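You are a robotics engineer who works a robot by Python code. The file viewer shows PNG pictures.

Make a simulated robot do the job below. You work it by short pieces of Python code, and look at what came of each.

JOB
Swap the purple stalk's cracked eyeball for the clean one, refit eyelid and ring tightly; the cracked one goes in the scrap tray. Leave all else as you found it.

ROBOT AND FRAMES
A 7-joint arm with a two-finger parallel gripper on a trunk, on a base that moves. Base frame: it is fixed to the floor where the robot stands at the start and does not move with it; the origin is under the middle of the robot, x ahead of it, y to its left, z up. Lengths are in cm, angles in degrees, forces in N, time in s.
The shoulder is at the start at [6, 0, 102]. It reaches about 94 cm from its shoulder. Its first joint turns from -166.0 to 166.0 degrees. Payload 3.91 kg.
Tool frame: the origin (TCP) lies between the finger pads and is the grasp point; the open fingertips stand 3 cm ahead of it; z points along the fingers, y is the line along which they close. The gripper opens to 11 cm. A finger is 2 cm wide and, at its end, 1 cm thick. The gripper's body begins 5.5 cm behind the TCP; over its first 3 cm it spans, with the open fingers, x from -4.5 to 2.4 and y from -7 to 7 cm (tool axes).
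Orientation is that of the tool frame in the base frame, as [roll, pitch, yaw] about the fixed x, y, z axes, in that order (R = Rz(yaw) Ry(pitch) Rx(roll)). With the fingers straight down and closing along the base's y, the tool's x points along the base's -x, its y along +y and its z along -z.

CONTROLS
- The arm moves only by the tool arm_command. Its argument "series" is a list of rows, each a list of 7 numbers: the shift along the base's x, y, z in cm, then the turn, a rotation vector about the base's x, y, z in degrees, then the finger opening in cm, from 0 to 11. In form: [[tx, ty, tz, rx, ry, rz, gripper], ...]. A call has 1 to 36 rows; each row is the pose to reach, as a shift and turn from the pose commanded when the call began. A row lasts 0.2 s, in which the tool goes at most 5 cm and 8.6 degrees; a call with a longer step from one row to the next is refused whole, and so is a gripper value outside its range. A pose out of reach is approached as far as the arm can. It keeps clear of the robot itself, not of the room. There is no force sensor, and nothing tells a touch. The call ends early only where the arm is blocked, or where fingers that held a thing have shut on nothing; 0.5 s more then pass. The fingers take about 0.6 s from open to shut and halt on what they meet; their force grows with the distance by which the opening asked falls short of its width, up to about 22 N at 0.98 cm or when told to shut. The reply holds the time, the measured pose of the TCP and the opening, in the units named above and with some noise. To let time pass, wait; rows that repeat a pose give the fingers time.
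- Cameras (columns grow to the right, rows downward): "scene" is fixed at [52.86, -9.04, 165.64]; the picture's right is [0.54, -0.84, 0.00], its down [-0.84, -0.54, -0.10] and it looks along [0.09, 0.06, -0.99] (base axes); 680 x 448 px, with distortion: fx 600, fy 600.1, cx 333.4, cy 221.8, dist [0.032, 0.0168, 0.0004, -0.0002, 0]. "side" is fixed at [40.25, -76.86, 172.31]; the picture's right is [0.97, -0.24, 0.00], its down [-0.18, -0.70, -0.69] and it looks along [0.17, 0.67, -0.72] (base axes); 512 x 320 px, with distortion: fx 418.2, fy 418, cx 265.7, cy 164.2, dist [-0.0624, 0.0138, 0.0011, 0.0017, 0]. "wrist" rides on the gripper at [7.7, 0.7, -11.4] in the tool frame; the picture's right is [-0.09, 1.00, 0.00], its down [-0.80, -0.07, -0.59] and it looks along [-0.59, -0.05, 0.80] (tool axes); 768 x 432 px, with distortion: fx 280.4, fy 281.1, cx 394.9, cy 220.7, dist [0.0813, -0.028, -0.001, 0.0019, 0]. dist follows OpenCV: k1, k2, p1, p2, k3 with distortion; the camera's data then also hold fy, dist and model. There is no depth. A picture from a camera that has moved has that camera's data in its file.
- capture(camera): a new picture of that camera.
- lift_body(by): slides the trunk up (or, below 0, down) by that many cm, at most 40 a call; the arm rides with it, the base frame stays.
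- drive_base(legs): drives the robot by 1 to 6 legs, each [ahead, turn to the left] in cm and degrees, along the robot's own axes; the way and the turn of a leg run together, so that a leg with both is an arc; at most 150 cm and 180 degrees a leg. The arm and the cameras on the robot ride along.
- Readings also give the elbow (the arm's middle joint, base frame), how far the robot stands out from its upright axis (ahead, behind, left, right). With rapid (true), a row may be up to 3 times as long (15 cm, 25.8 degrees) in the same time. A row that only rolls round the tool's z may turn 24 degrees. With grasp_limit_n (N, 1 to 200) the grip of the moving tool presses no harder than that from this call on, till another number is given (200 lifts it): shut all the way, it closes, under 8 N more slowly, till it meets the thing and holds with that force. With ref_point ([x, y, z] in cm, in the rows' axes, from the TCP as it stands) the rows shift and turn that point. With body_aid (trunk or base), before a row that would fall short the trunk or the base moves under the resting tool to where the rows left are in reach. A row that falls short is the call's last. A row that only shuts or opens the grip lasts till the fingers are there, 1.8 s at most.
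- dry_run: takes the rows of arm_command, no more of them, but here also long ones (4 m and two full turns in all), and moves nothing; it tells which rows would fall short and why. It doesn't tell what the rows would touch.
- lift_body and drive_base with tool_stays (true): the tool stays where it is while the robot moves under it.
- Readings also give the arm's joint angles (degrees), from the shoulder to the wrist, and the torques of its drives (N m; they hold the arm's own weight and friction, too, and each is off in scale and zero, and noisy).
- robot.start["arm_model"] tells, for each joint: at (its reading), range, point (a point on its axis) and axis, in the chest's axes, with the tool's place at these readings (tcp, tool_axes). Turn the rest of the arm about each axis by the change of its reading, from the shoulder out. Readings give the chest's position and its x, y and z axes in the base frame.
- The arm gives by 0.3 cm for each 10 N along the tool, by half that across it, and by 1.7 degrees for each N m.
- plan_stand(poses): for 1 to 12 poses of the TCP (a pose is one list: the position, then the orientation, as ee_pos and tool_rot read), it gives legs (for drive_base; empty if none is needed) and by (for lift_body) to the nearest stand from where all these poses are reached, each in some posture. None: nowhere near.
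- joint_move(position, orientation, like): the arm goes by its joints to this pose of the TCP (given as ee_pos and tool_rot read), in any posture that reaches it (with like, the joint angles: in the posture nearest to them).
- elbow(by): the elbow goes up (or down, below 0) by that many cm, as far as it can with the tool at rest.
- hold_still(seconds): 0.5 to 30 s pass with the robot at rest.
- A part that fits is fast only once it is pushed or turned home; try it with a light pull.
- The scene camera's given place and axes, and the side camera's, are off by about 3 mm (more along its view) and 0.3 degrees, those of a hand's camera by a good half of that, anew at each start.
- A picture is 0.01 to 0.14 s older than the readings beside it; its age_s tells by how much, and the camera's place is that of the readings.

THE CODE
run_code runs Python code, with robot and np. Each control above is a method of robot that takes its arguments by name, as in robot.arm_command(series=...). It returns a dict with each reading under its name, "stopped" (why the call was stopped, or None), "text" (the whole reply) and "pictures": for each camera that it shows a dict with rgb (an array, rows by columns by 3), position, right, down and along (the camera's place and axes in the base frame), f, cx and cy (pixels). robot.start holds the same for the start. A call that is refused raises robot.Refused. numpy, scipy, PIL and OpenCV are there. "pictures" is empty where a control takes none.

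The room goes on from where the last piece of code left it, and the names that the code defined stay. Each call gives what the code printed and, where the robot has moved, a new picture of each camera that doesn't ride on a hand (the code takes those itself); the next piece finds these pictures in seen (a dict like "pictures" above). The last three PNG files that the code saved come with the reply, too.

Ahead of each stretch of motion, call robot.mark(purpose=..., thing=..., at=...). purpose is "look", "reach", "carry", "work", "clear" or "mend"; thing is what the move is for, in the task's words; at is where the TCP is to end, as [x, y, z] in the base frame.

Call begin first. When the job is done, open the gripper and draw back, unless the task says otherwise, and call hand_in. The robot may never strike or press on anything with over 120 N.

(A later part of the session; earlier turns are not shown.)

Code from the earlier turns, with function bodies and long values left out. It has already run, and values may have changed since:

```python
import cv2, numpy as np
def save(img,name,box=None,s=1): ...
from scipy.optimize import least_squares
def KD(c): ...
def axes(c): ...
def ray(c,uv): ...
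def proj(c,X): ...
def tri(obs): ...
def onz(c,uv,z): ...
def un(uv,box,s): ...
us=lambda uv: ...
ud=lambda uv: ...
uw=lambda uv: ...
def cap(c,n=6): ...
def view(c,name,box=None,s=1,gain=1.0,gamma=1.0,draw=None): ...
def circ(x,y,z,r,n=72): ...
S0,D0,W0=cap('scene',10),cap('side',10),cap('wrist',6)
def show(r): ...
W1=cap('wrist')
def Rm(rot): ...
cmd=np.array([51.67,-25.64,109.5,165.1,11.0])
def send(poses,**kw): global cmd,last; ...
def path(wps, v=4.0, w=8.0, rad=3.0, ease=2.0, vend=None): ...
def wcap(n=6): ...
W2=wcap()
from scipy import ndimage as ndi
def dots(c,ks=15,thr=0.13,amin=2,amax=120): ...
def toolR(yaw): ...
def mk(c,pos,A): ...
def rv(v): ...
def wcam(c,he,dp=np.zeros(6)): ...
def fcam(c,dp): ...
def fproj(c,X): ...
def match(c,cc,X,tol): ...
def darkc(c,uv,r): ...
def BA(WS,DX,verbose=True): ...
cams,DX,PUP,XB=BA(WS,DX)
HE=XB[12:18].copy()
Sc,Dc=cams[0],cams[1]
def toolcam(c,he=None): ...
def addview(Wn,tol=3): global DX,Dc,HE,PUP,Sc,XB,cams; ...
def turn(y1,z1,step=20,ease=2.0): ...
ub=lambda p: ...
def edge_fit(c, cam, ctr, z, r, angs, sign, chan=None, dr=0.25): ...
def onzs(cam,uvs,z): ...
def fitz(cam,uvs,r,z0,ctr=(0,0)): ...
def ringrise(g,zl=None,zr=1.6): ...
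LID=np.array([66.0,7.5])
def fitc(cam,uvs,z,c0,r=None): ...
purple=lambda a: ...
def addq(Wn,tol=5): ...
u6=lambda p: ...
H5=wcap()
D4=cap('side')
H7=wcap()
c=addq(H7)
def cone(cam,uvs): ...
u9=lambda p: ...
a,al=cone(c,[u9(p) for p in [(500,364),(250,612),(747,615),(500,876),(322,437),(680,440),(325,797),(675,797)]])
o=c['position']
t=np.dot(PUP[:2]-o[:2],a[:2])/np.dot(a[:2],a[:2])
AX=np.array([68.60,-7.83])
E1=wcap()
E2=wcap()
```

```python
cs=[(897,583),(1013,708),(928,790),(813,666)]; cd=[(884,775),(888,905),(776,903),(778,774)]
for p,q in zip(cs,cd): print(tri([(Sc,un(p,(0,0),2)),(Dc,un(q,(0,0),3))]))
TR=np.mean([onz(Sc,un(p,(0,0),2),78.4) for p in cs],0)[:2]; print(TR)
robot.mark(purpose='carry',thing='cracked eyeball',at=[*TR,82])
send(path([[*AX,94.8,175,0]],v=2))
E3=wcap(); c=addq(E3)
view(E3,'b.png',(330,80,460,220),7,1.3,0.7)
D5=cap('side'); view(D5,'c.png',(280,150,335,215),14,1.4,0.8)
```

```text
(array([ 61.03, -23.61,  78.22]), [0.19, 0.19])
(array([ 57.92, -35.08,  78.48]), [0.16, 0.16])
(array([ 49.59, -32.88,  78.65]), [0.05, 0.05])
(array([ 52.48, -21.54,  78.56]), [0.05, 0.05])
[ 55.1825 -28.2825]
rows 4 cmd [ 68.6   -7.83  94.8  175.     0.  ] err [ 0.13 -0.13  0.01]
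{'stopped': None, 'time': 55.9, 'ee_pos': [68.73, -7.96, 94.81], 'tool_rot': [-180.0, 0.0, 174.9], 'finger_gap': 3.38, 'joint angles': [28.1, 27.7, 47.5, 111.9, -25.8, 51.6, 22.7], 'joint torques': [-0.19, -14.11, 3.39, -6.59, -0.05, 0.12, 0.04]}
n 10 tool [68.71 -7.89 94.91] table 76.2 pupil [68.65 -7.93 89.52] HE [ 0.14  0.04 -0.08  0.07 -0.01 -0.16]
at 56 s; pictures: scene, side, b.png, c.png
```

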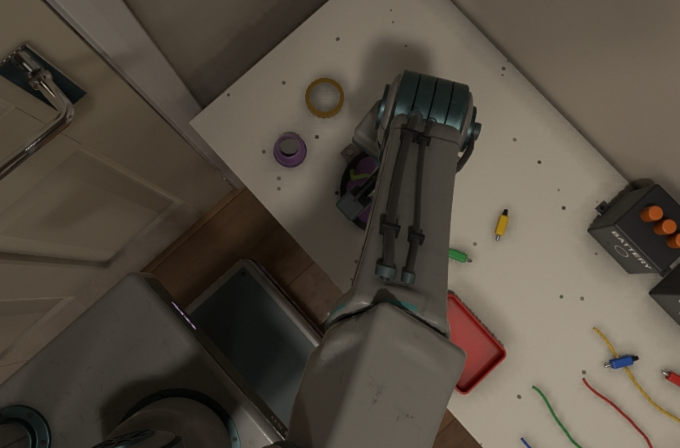

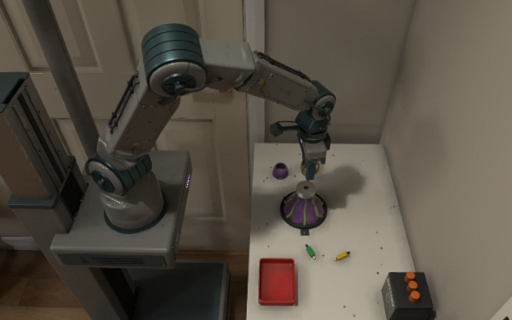

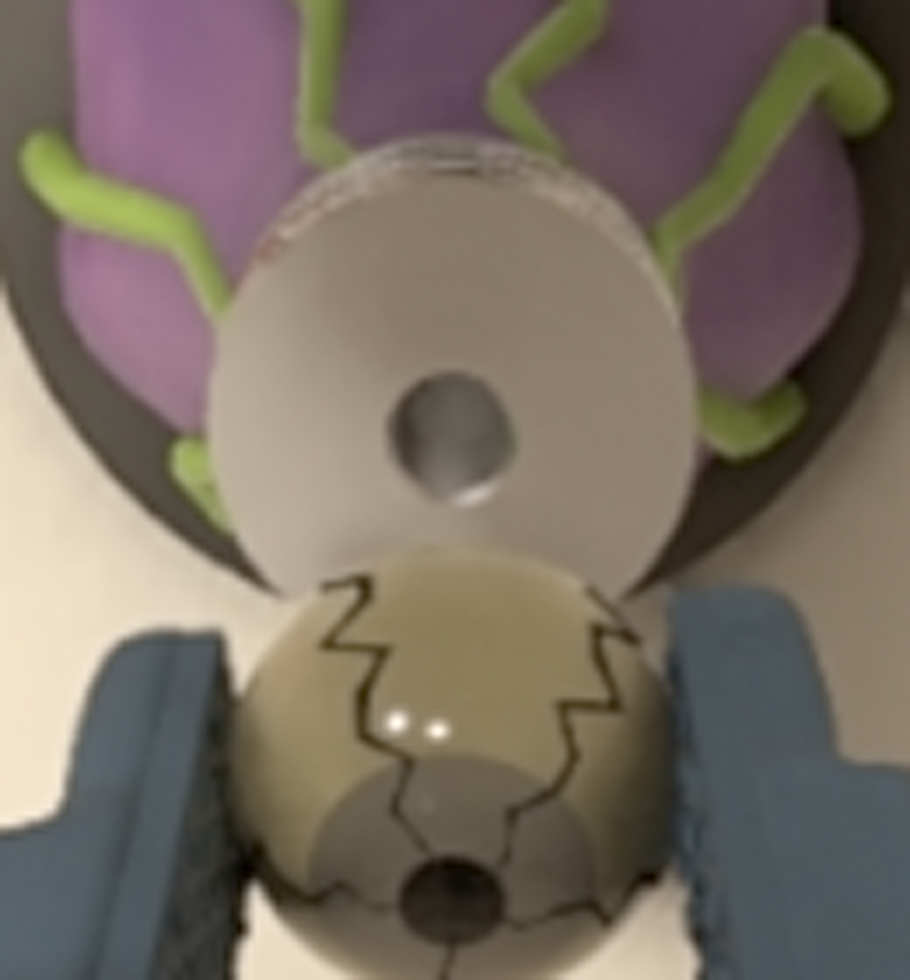

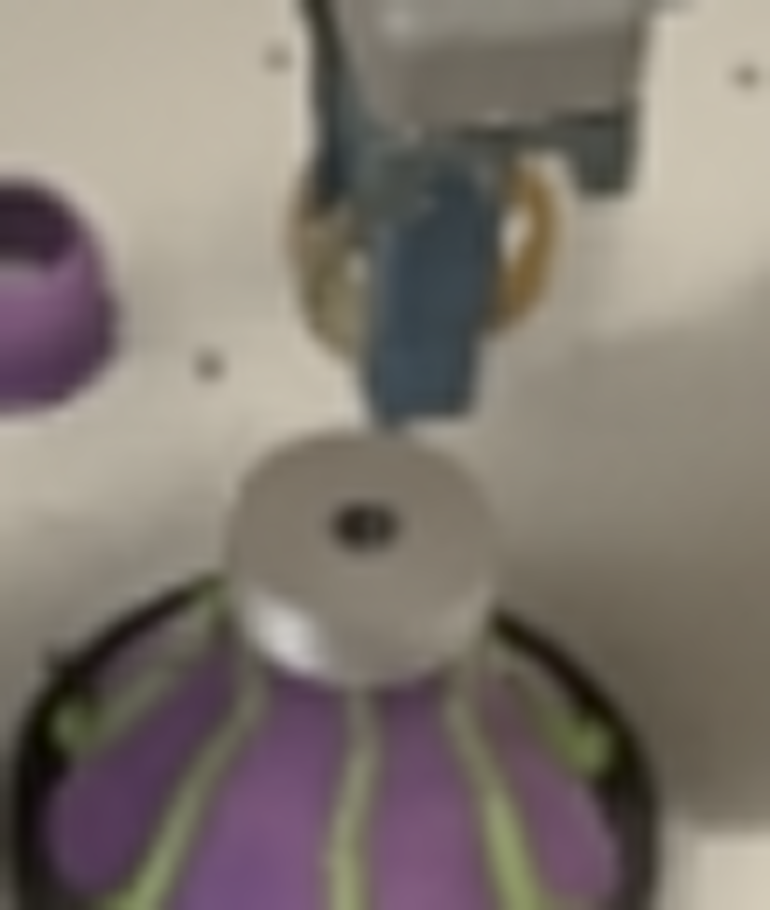

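```python
e=edge_fit(E3,c,PUP[:2],86.15,0.66,np.arange(0,360,8),1); print('socket',fitc(c,e,86.15,PUP[:2]))
send(path([[*TR,93.5,165,0],[*TR,81.3,165,0]],v=4.5,rad=7,vend=4))
E4=wcap(); S5=cap('scene'); D6=cap('side')
view(E4,'a.png',(250,60,550,260),4,1.3,0.7)
view(D6,'c.png',(245,230,315,315),11,1.4,0.8)
```

```text
socket (array([68.624, -7.931,  0.659]), np.float64(0.014), 45)
rows 11 cmd [ 55.18 -28.28  81.3  165.     0.  ] err [-0.08 -0.08  0.09]
{'stopped': None, 'time': 58.5, 'ee_pos': [55.1, -28.36, 81.39], 'tool_rot': [-179.8, 0.0, 165.1], 'finger_gap': 3.38, 'joint angles': [48.7, 34.7, 30.5, 126.1, -38.0, 28.3, 11.8], 'joint torques': [-0.98, -14.52, 2.18, -4.17, -0.18, 0.03, 0.15]}
at 58 s; pictures: scene, side, a.png, c.png
```

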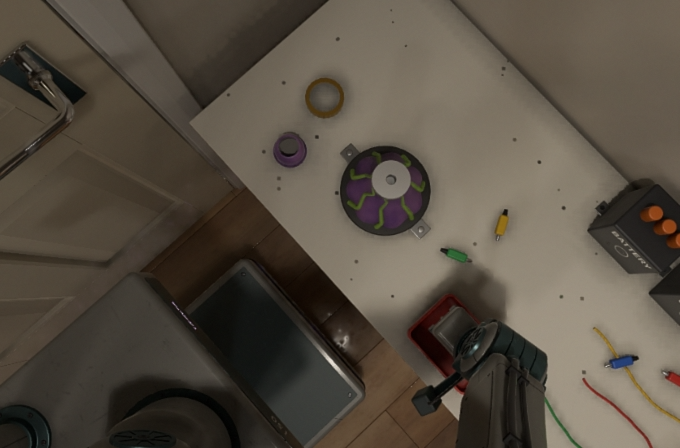

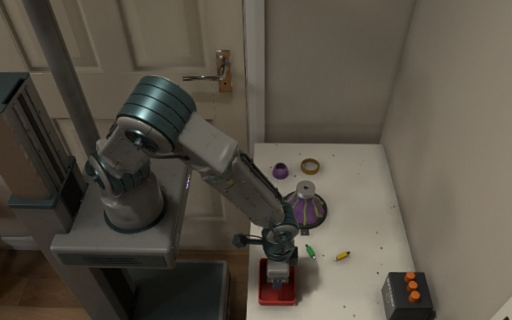

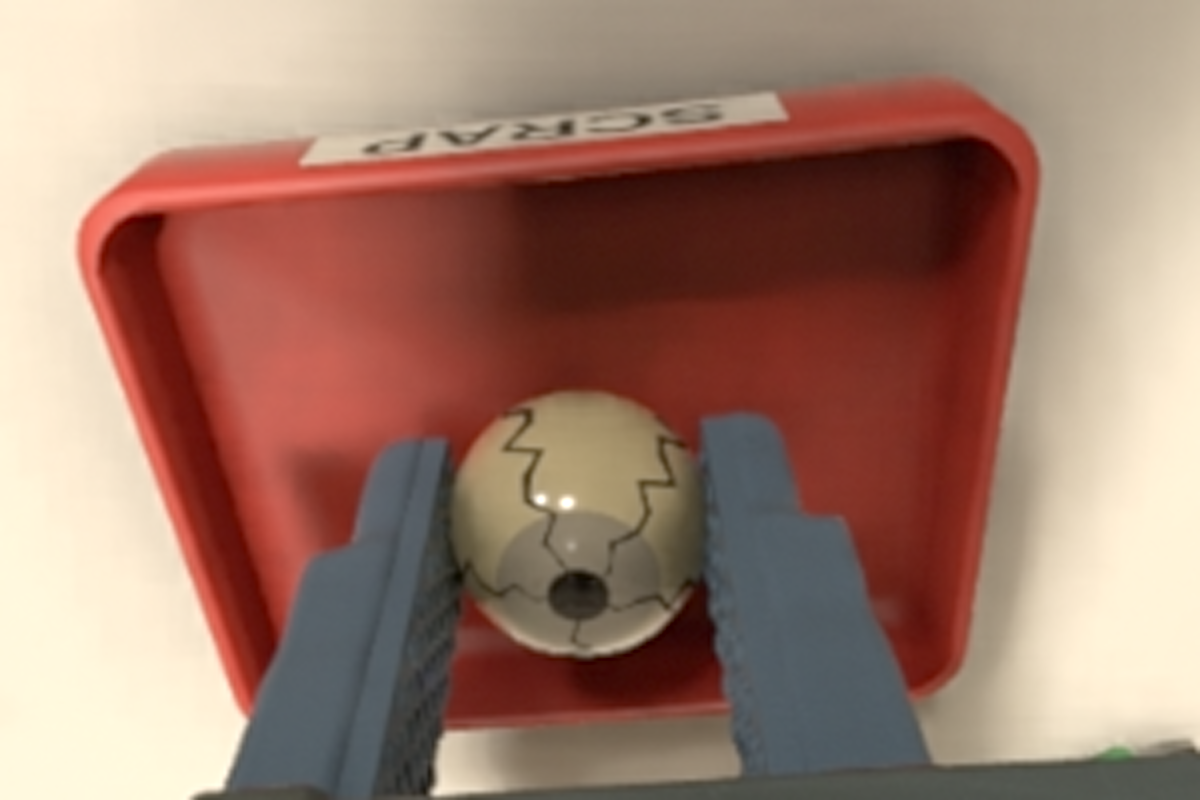

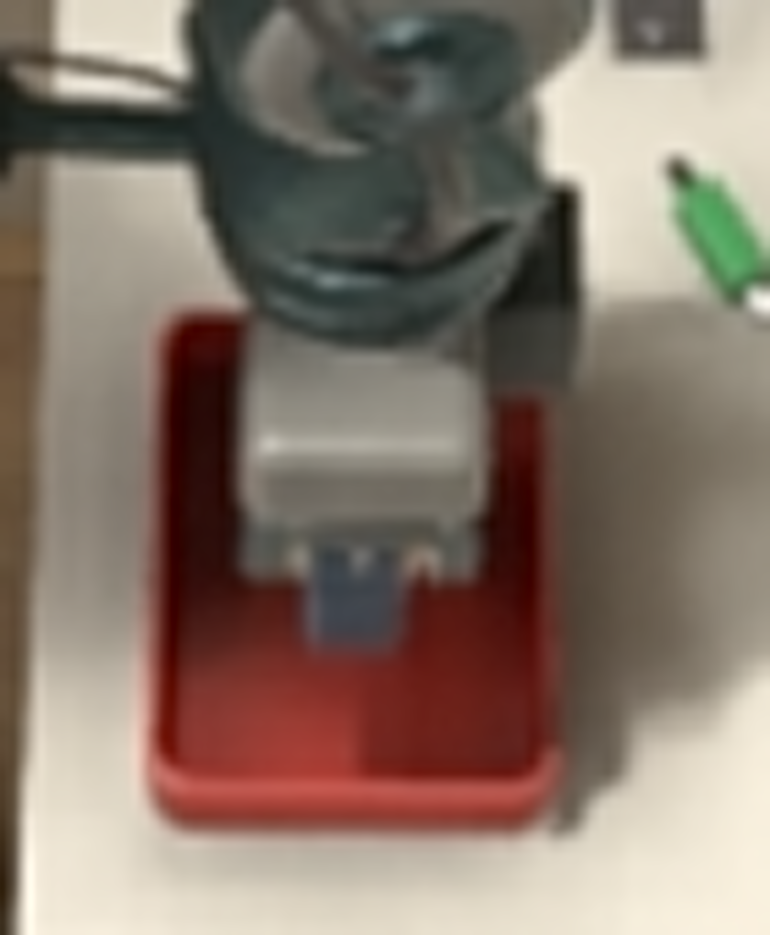

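```python
robot.mark(purpose='clear',thing='cracked eyeball',at=[*TR,90])
send([[*TR,81.1,165,5.2]])
E5=wcap()
view(E5,'a.png',(250,60,550,260),4,1.3,0.7)
print('clean pupil',tri([(cams[2],darkc(W0,uw((183,393)),4)),(cams[3],darkc(W1,uw((322,345)),4))]))
print('hole',tri([(cams[2],darkc(W0,uw((220,424)),6)),(cams[3],darkc(W1,uw((365,388)),6))]))
```

```text
rows 1 cmd [ 55.18 -28.28  81.1  165.     5.2 ] err [ 0.14 -0.08  0.01]
{'stopped': None, 'time': 59.0, 'ee_pos': [55.32, -28.36, 81.11], 'tool_rot': [-179.8, 0.0, 165.1], 'finger_gap': 5.2, 'joint angles': [48.3, 35.0, 30.1, 126.0, -38.3, 28.0, 12.0], 'joint torques': [-0.54, -15.19, 2.54, -4.32, -0.21, 0.03, 0.13]}
clean pupil (array([ 51.46, -63.1 ,  81.68]), [0.01, 0.01])
hole (array([ 56.35, -66.56,  78.19]), [0.01, 0.01])
at 59 s; pictures: scene, side, a.png
```

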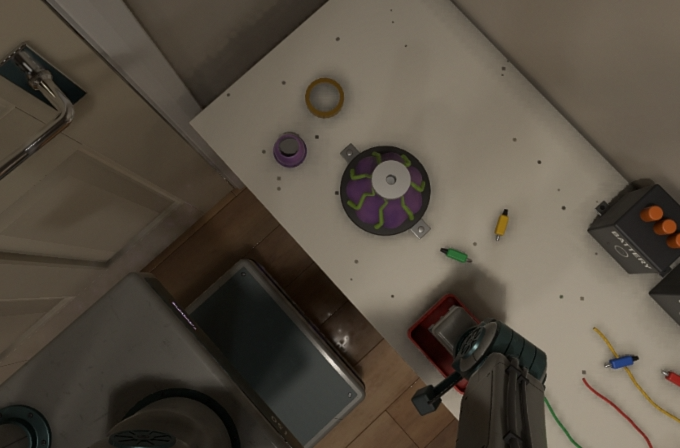

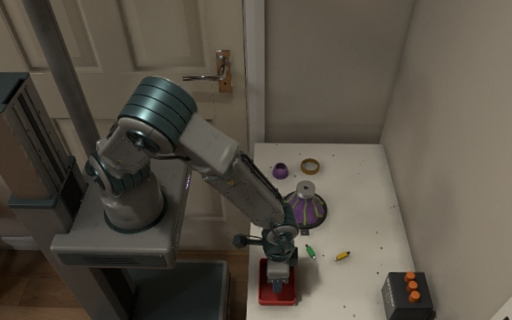

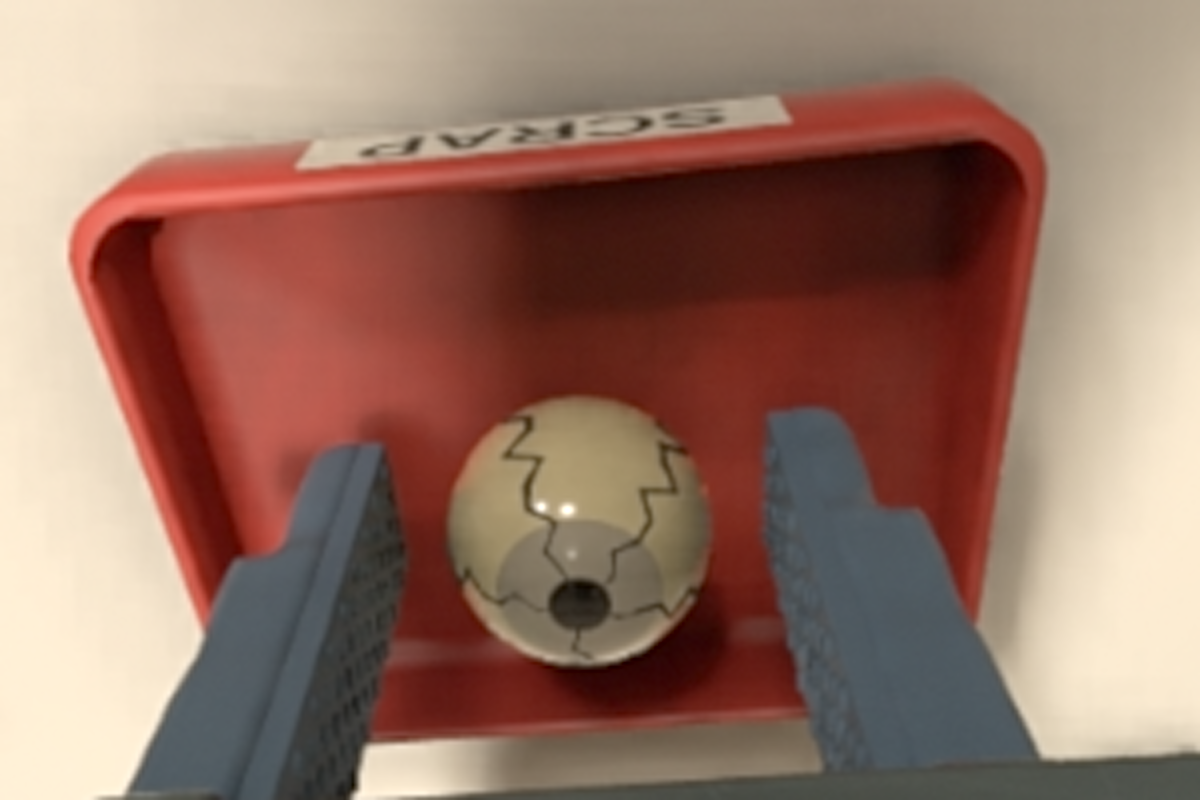

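```python
CE=np.array([51.42,-63.0])
pp=path([[*TR,90.5,165,5.2],[*CE,91,165,5.2],[*CE,86.3,165,5.2]],v=4.7,rad=[4.5,4])
d=robot.dry_run(series=[[float(x) for x in [*(p[:3]-cmd[:3]),0,0,p[3]-cmd[3],p[4]]] for p in pp]); print(d['text'])
if 'every row' in d['text']:
    robot.mark(purpose='reach',thing='clean eyeball',at=[*CE,81.65])
    send(pp)
    F0=wcap(); c=addq(F0)
    view(F0,'a.png',None,2,1.1)
    view(F0,'b.png',(340,90,450,205),9,1.0,0.8)
```

```text
every row is in reach
rows 12 cmd [ 51.42 -63.    86.3  165.     5.2 ] err [ 0.   -0.12 -0.09]
{'stopped': None, 'time': 61.9, 'ee_pos': [51.42, -63.12, 86.21], 'tool_rot': [-179.8, 0.0, 165.1], 'finger_gap': 5.2, 'joint angles': [66.7, 59.0, 34.0, 64.9, -32.1, 64.7, -32.5], 'joint torques': [0.09, -24.39, 3.88, -6.47, -0.24, -0.02, 0.15]}
n 4 tool [ 51.42 -63.1   86.27] table 76.17 pupil [68.65 -7.93 89.49] HE [ 0.14  0.04 -0.07  0.07  0.   -0.14]
at 62 s; pictures: scene, side, a.png, b.png
```

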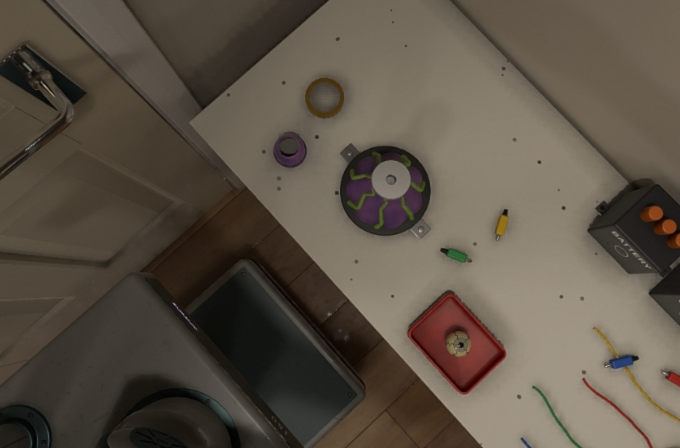

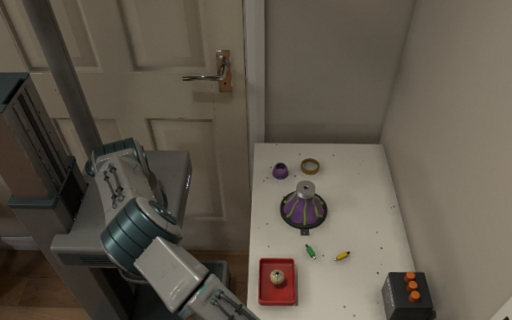

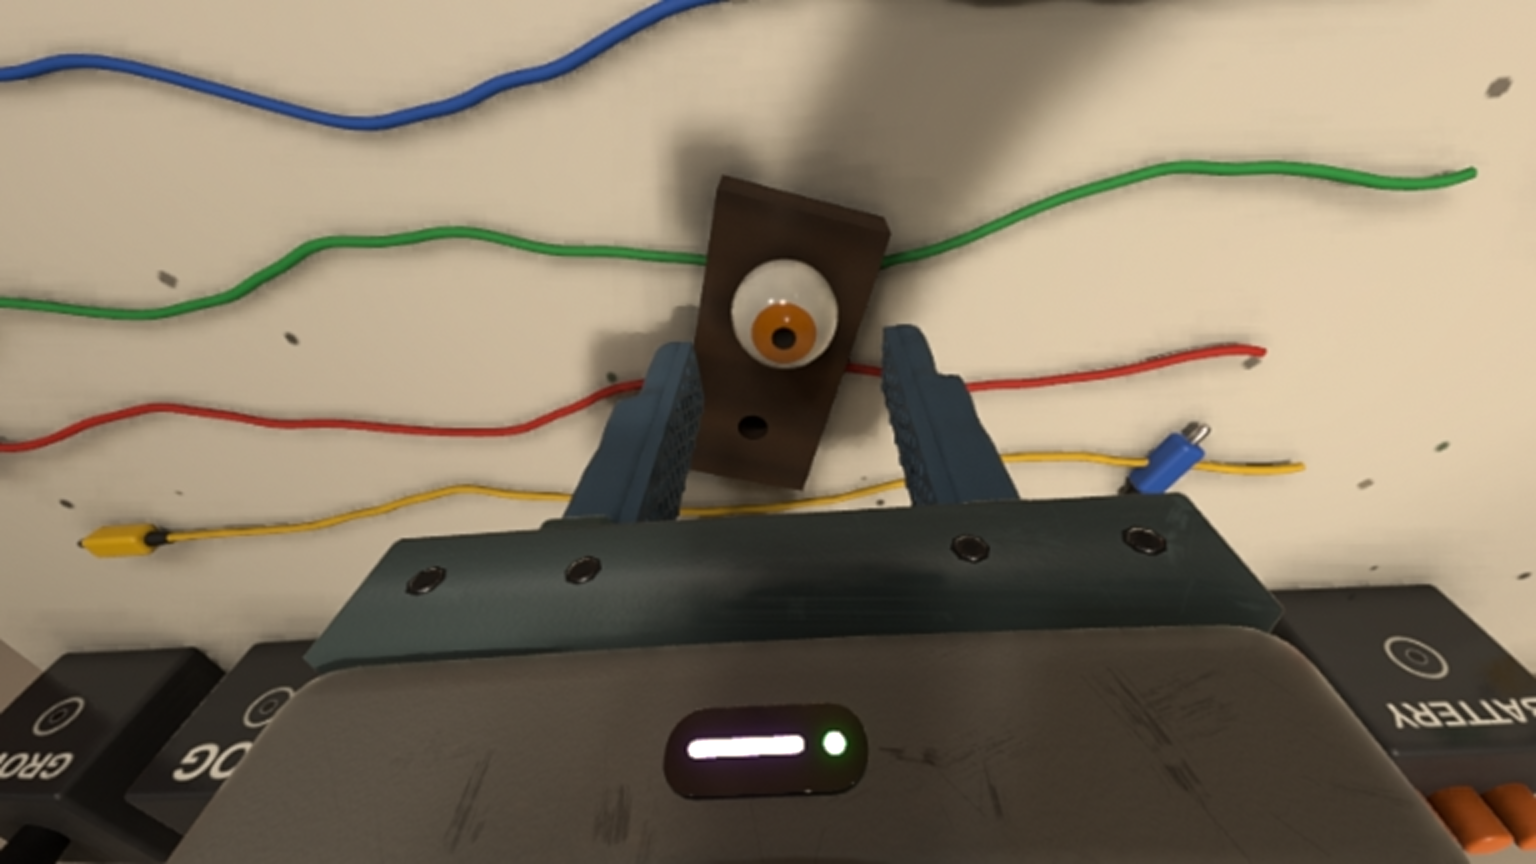

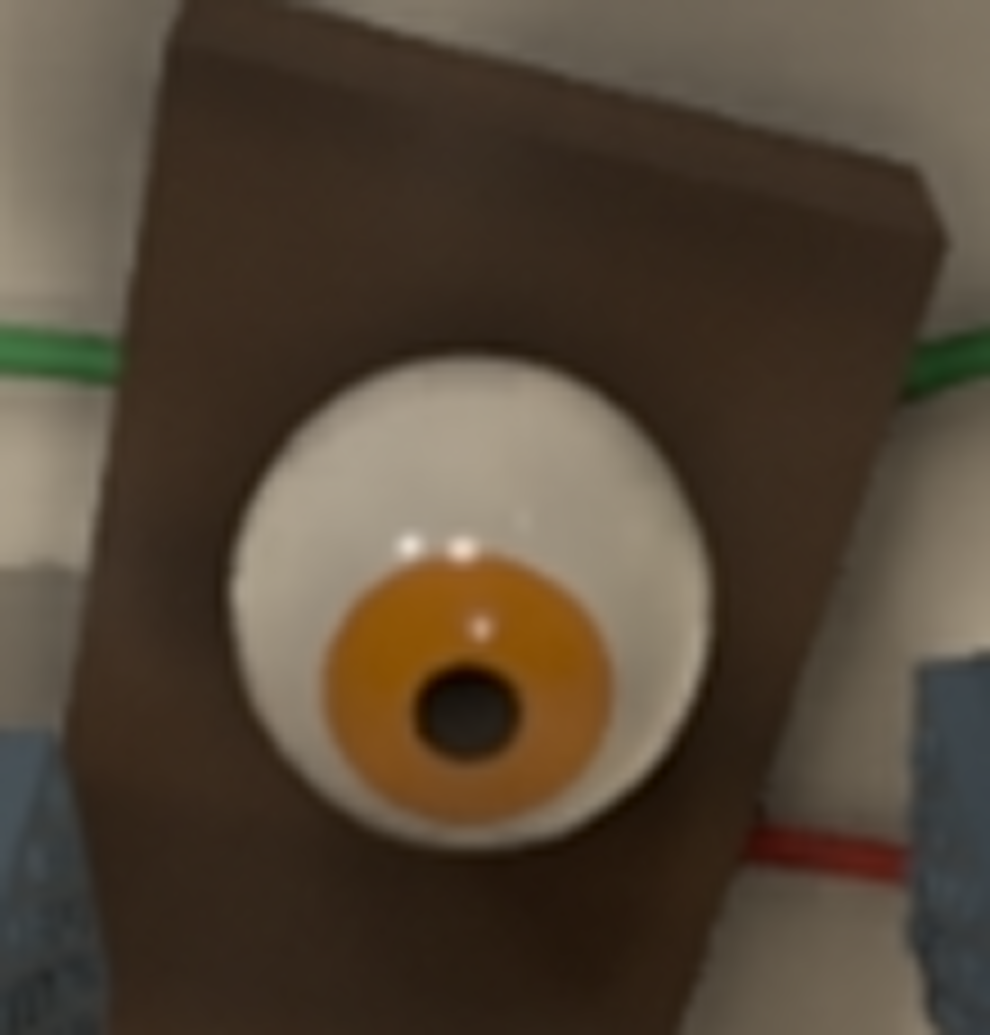

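```python
def radial_edges(g,uv,r0,r1,angs,sign,chan=None):
    img=g['rgbf'].mean(2) if chan is None else chan(g['rgbf']); out=[]
    for a in np.radians(angs):
        rr=np.linspace(r0,r1,81); P_=np.c_[uv[0]+rr*np.cos(a),uv[1]+rr*np.sin(a)]
        v=ndi.map_coordinates(img,[P_[:,1],P_[:,0]],order=3); gr=np.gradient(ndi.gaussian_filter1d(v,2,mode='nearest')); gr=np.abs(gr) if sign==0 else gr*sign
        k=gr.argmax()
        if 2<k<78: out.append(P_[k])
    return np.array(out)
e=radial_edges(F0,u9((471,603)),23,31,np.arange(0,360,10),-1)
a,al=cone(c,e); o=c['position']
for r_ in [1.75,1.8,1.83]: print(r_,(o+a*r_/np.sin(al)).round(2))
pu=u9((468,714))
print(tri([(cams[2],darkc(W0,uw((183,393)),4)),(cams[3],darkc(W1,uw((322,345)),4)),(c,pu)]))
print('hole',tri([(cams[2],darkc(W0,uw((220,424)),6)),(cams[3],darkc(W1,uw((365,388)),6)),(c,uw((752,427)))]))
for z in [79.8,80.0]: print((o+a*(z-o[2])/a[2]).round(2), onz(c,pu,z+1.68))
```

```text
1.75 [ 51.29 -63.25  80.22]
1.8 [ 51.5  -63.34  79.72]
1.83 [ 51.62 -63.39  79.42]
(array([ 51.51, -63.33,  81.49]), [0.03, 0.03, 0.01])
hole (array([ 56.38, -66.64,  78.14]), [0.03, 0.03, 0.06])
[ 51.46 -63.32  79.8 ] [ 51.51 -63.34  81.48]
[ 51.38 -63.29  80.  ] [ 51.42 -63.3   81.68]
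at 62 s; pictures: none, as the robot has not moved
```

```python
CE=np.array([51.47,-63.21])
robot.mark(purpose='reach',thing='clean eyeball',at=[*CE,81.55])
send(path([[*CE,81.55,165,4.6]],v=2))
F1=wcap()
T=toolcam(W2)
def balltool(g,uv=(394.3,190),r0=27,r1=38,angs=np.r_[45:136:5,225:316:5]):
    e=radial_edges(g,uv,r0,r1,angs,0); a,al=cone(T,e); return (T['position']+a*1.8/np.sin(al)).round(3),onz(T,fproj(T,T['position']+a*15)[0],1.77)
print(balltool(F1,angs=np.arange(0,360,8)))
view(F1,'a.png',(300,90,500,260),6,1.1,0.7)
```

```text
rows 5 cmd [ 51.47 -63.21  81.55 165.     4.6 ] err [ 0.02 -0.04  0.13]
{'stopped': None, 'time': 63.2, 'ee_pos': [51.49, -63.25, 81.68], 'tool_rot': [-179.9, -0.1, 165.1], 'finger_gap': 4.59, 'joint angles': [65.8, 62.7, 32.1, 65.1, -33.0, 60.7, -32.1], 'joint torques': [-0.97, -23.9, 3.47, -6.8, -0.21, -0.02, 0.1]}
(array([-0.085, -0.154,  1.903]), array([-0.01, -0.15,  1.77]))
at 63 s; pictures: scene, side, a.png
```

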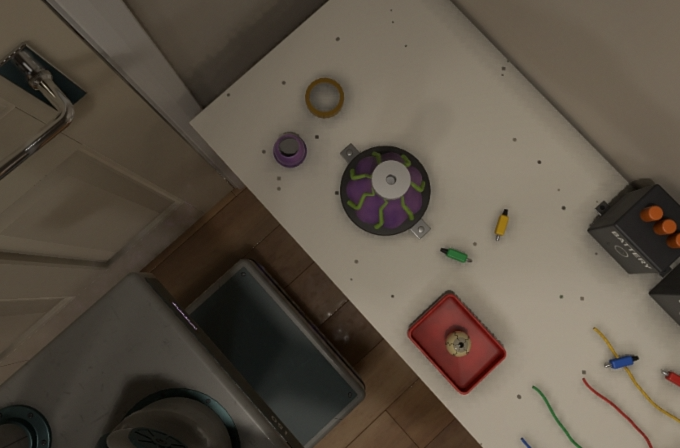

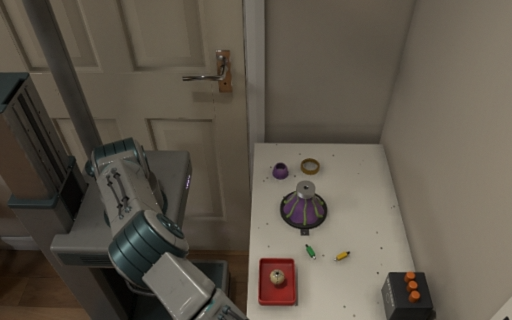

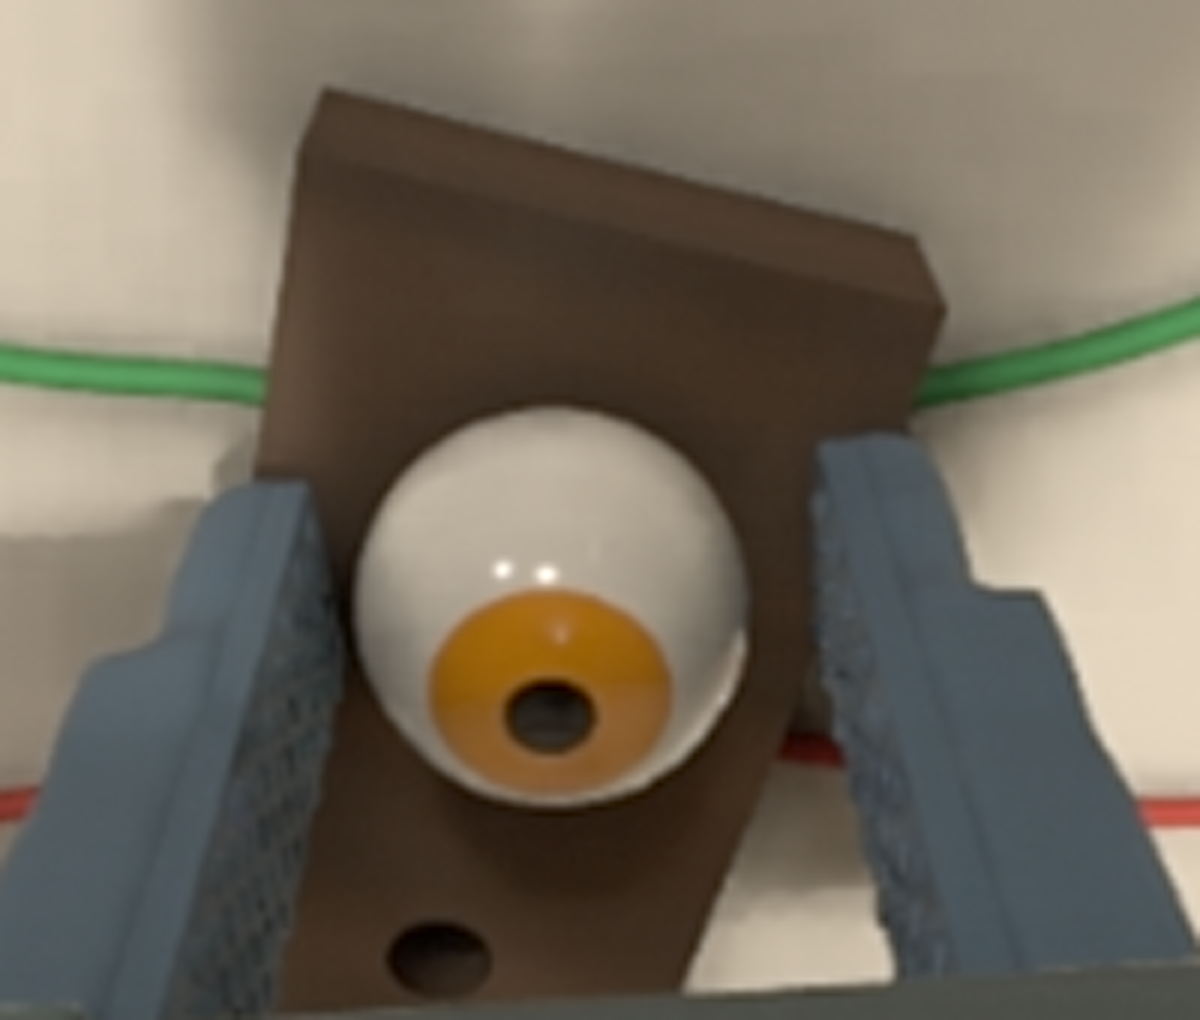

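```python
CE=CE+np.array([-0.02,-0.15])
send([[*CE,81.55,165,4.0],[*CE,81.55,165,0]])
F2=wcap(); print(balltool(F2),balltool(E1))
robot.mark(purpose='carry',thing='clean eyeball',at=[*AX,89.6])
send(path([[*CE,85.0,165,0]],v=1.8))
F3=wcap(); print(balltool(F3))
view(F2,'a.png',(300,90,500,260),6,1.1,0.7)
view(F3,'b.png',(300,90,500,260),6,1.1,0.7)
```

```text
rows 2 cmd [ 51.45 -63.36  81.55 165.     0.  ] err [ 0.02 -0.24  0.17]
{'stopped': None, 'time': 63.8, 'ee_pos': [51.47, -63.6, 81.72], 'tool_rot': [-179.9, -0.1, 165.1], 'finger_gap': 3.41, 'joint angles': [65.8, 63.0, 32.1, 64.4, -32.9, 61.0, -32.4], 'joint torques': [-0.44, -24.31, 3.65, -6.54, -0.23, 0.1, 0.1]}
(array([-0.061,  0.017,  1.87 ]), array([-0.  ,  0.02,  1.77])) (array([-0.168, -0.03 ,  2.131]), array([ 0.04, -0.01,  1.77]))
rows 4 cmd [ 51.45 -63.36  85.   165.     0.  ] err [0.04 0.   0.06]
{'stopped': None, 'time': 65.2, 'ee_pos': [51.49, -63.36, 85.06], 'tool_rot': [-179.9, -0.1, 165.1], 'finger_gap': 3.41, 'joint angles': [66.0, 60.1, 32.7, 64.4, -31.6, 63.8, -33.0], 'joint torques': [-0.24, -24.6, 3.96, -6.65, -0.19, 0.01, 0.16]}
(array([-0.041,  0.   ,  1.833]), array([-0.  ,  0.  ,  1.77]))
at 65 s; pictures: scene, side, a.png, b.png
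```

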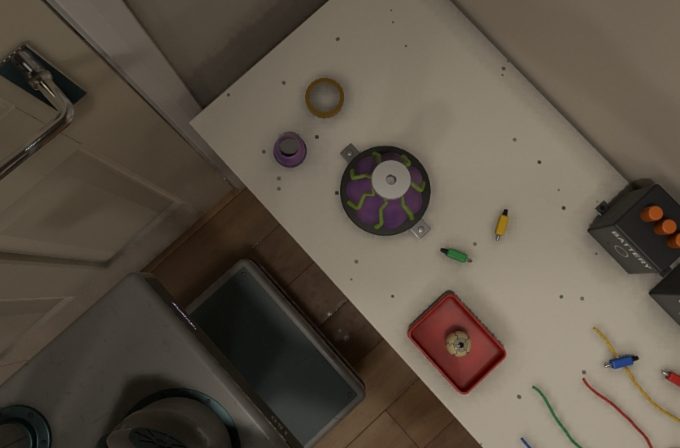

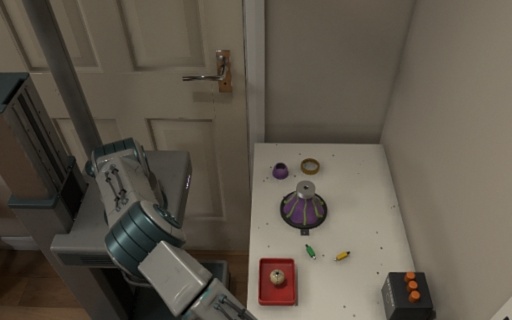

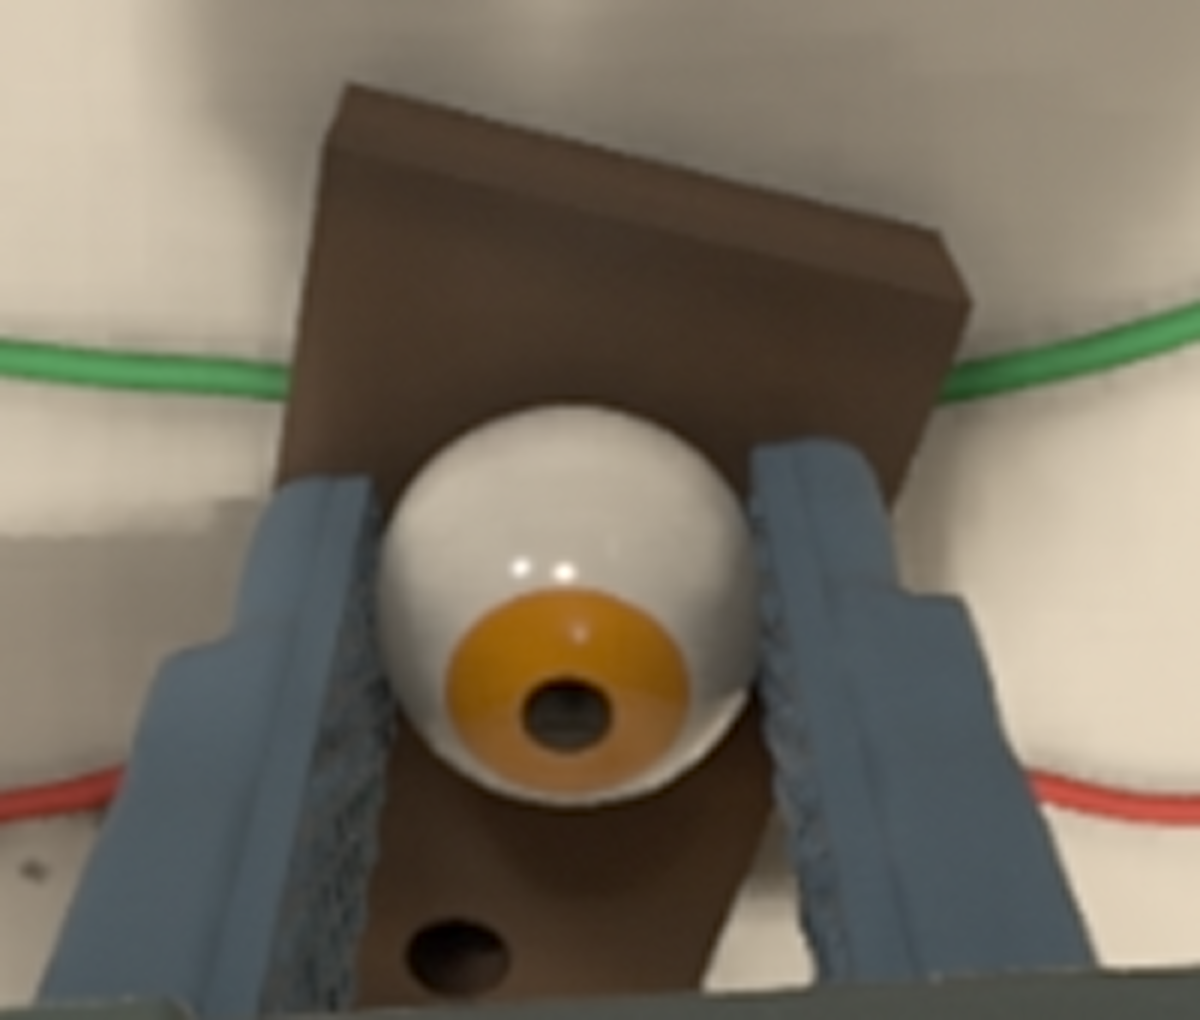

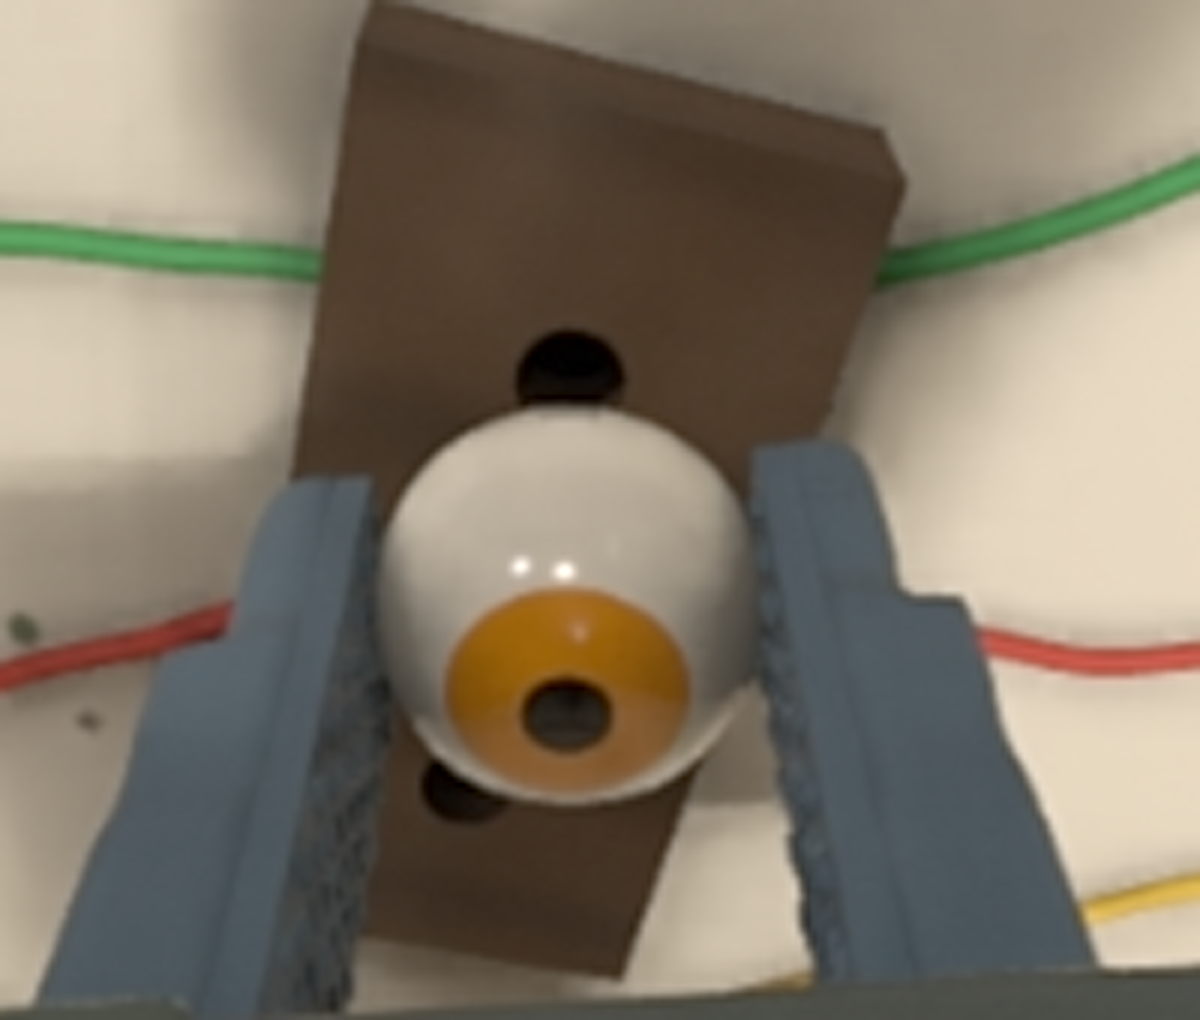

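```python
AX=np.array([68.60,-7.83])
send(path([[CE[0],CE[1],95.5,166,0],[*AX,96.5,175,0],[*AX,92.0,175,0]],v=4.7,rad=[8,3],vend=3))
F4=wcap(); c=addq(F4); T=toolcam(W2)
def necktool(g,z=None,angs=np.r_[-85:86:3]):
    z=g['ee'][0][2]-86.15 if z is None else z
    e=edge_fit(g,T,(0,0),z,2.58,angs,0,dr=0.3); return e,fitc(T,e,z,(0,0))
for g in [E1,E2,F4]: print(g['ee'][0],necktool(g)[1],balltool(g))
dr=[(circ(0,0,c['tool'][0][2]-86.15,2.58),(0,255,255)),(circ(0,0,c['tool'][0][2]-86.15,.66,24),(0,255,255))]
view(toolcam(F4),'b.png',(320,100,470,240),7,1.1,0.7,dr)
dr=[(circ(0,0,91.1-86.15,2.58),(0,255,255)),(circ(0,0,91.1-86.15,.66,24),(0,255,255))]
view(toolcam(E2),'a.png',(320,100,470,240),7,1.1,0.7,dr)
```

```text
rows 18 cmd [ 68.6   -7.83  92.   175.     0.  ] err [ 0.24 -0.18 -0.04]
{'stopped': None, 'time': 69.2, 'ee_pos': [68.84, -8.01, 91.96], 'tool_rot': [179.7, 0.1, 174.7], 'finger_gap': 3.41, 'joint angles': [26.8, 30.4, 45.7, 113.4, -28.7, 48.0, 25.2], 'joint torques': [0.0, -15.05, 3.71, -6.58, -0.09, 0.13, 0.04]}
n 9 tool [68.69 -7.96 92.  ] table 76.16 pupil [68.66 -7.93 89.48] HE [ 0.14  0.05 -0.07  0.07  0.01 -0.14]
[68.68 -8.02 89.61] (array([-0.024, -0.012,  2.599]), np.float64(0.006), 56) (array([-0.161, -0.025,  2.133]), array([ 0.05, -0.01,  1.77]))
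[68.67 -8.   91.22] (array([-1.940e-01,  1.000e-03,  2.696e+00]), np.float64(0.046), 57) (array([-0.147, -0.009,  2.09 ]), array([0.04, 0.01, 1.77]))
[68.84 -8.01 91.96] (array([0.062, 0.034, 2.593]), np.float64(0.041), 56) (array([-0.136, -0.006,  2.06 ]), array([0.03, 0.01, 1.77]))
at 69 s; pictures: scene, side, b.png, a.png
```

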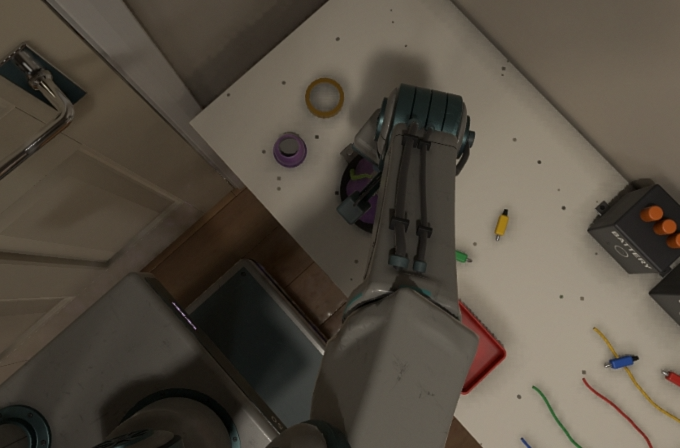

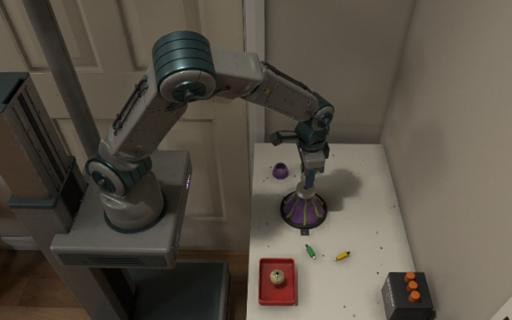

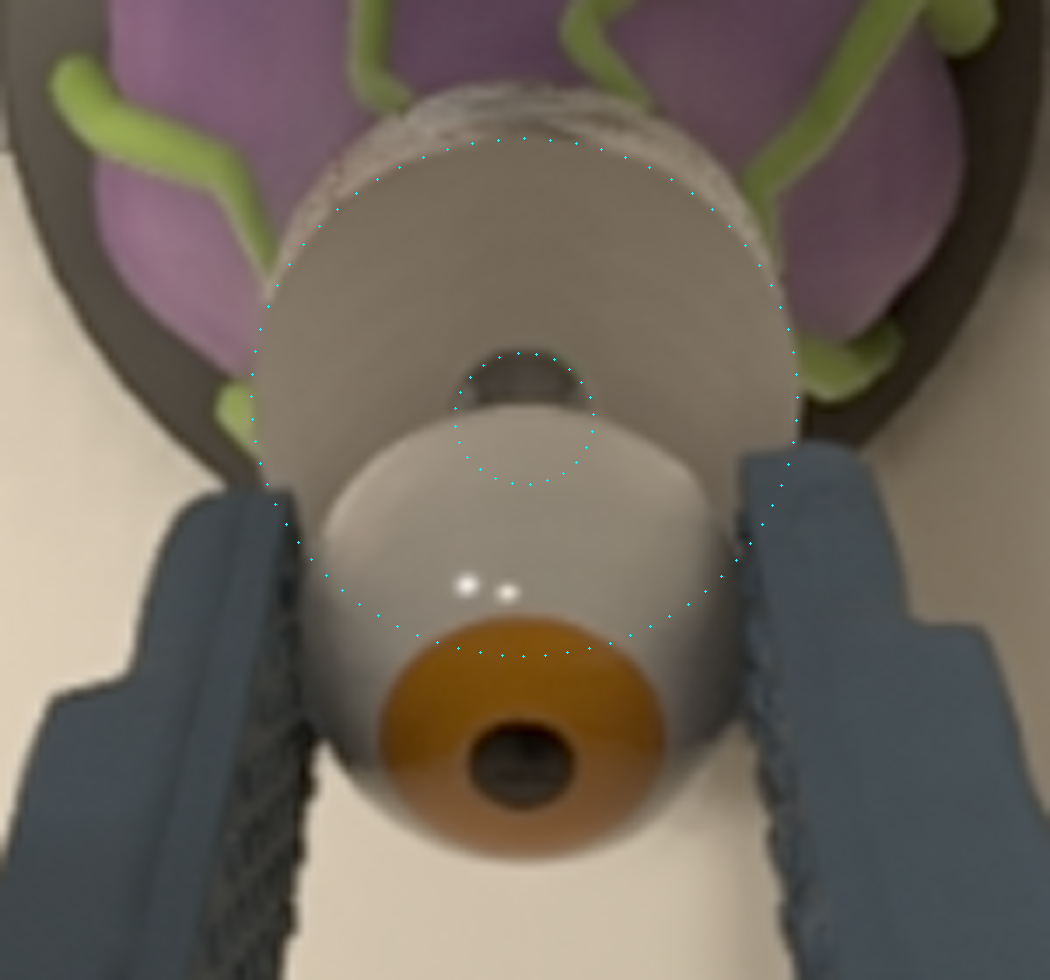

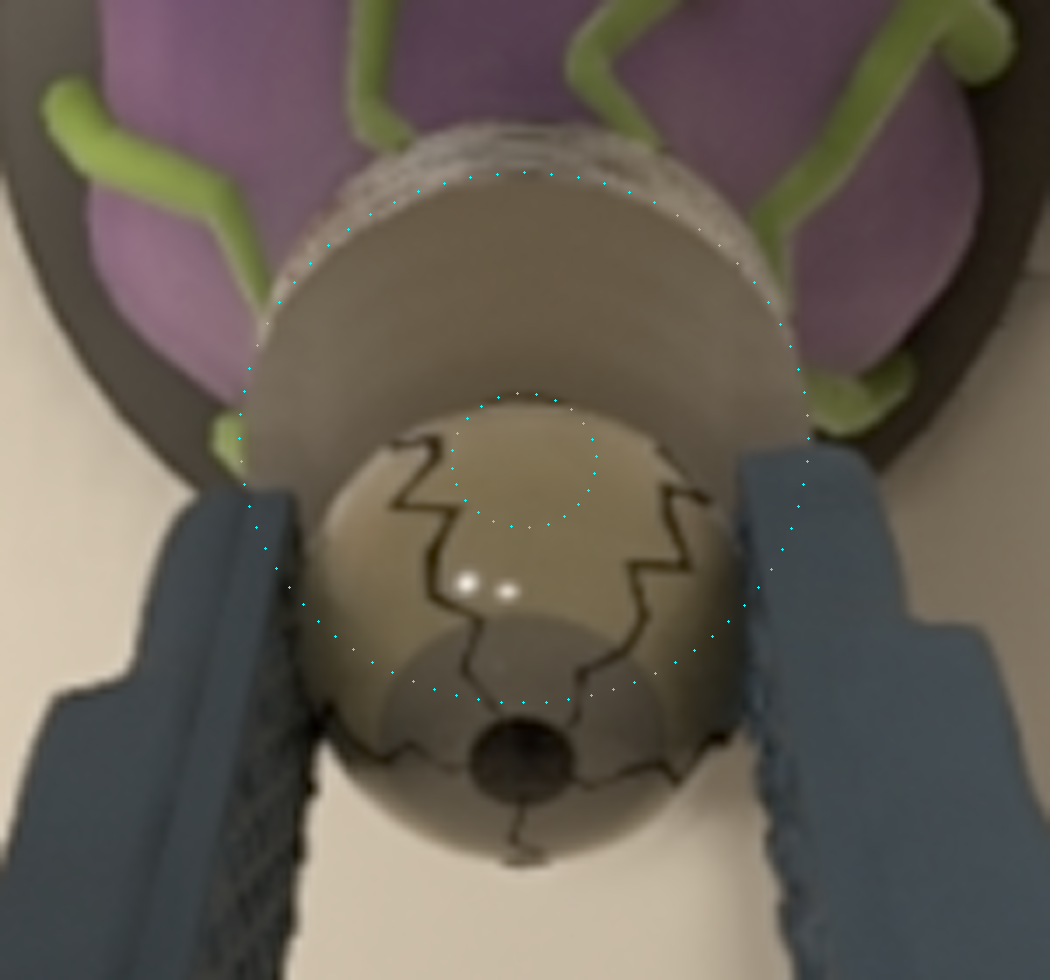

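```python
AX=np.array([68.57,-7.82])
robot.mark(purpose='work',thing='clean eyeball (seat it in the socket)',at=[*AX,89.5])
send([[*AX,z,175,0] for z in [91.7,91.3,90.9,90.5,90.1,89.75,89.5,89.35]])
F5=wcap(); print(necktool(F5)[1],balltool(F5))
view(F5,'b.png',(300,90,500,260),6,1.3,0.7)
```

```text
rows 8 cmd [ 68.57  -7.82  89.35 175.     0.  ] err [-0.02 -0.13  0.18]
{'stopped': None, 'time': 70.9, 'ee_pos': [68.55, -7.95, 89.53], 'tool_rot': [179.7, 0.2, 174.7], 'finger_gap': 3.41, 'joint angles': [24.7, 32.5, 43.2, 114.5, -31.1, 44.9, 27.1], 'joint torques': [-1.3, -12.56, 2.93, -4.46, -0.14, -0.19, 0.13]}
(array([ 0.058, -0.008,  2.547]), np.float64(0.025), 55) (array([-0.149, -0.022,  2.103]), array([ 0.05, -0.  ,  1.77]))
at 71 s; pictures: scene, side, b.png
```

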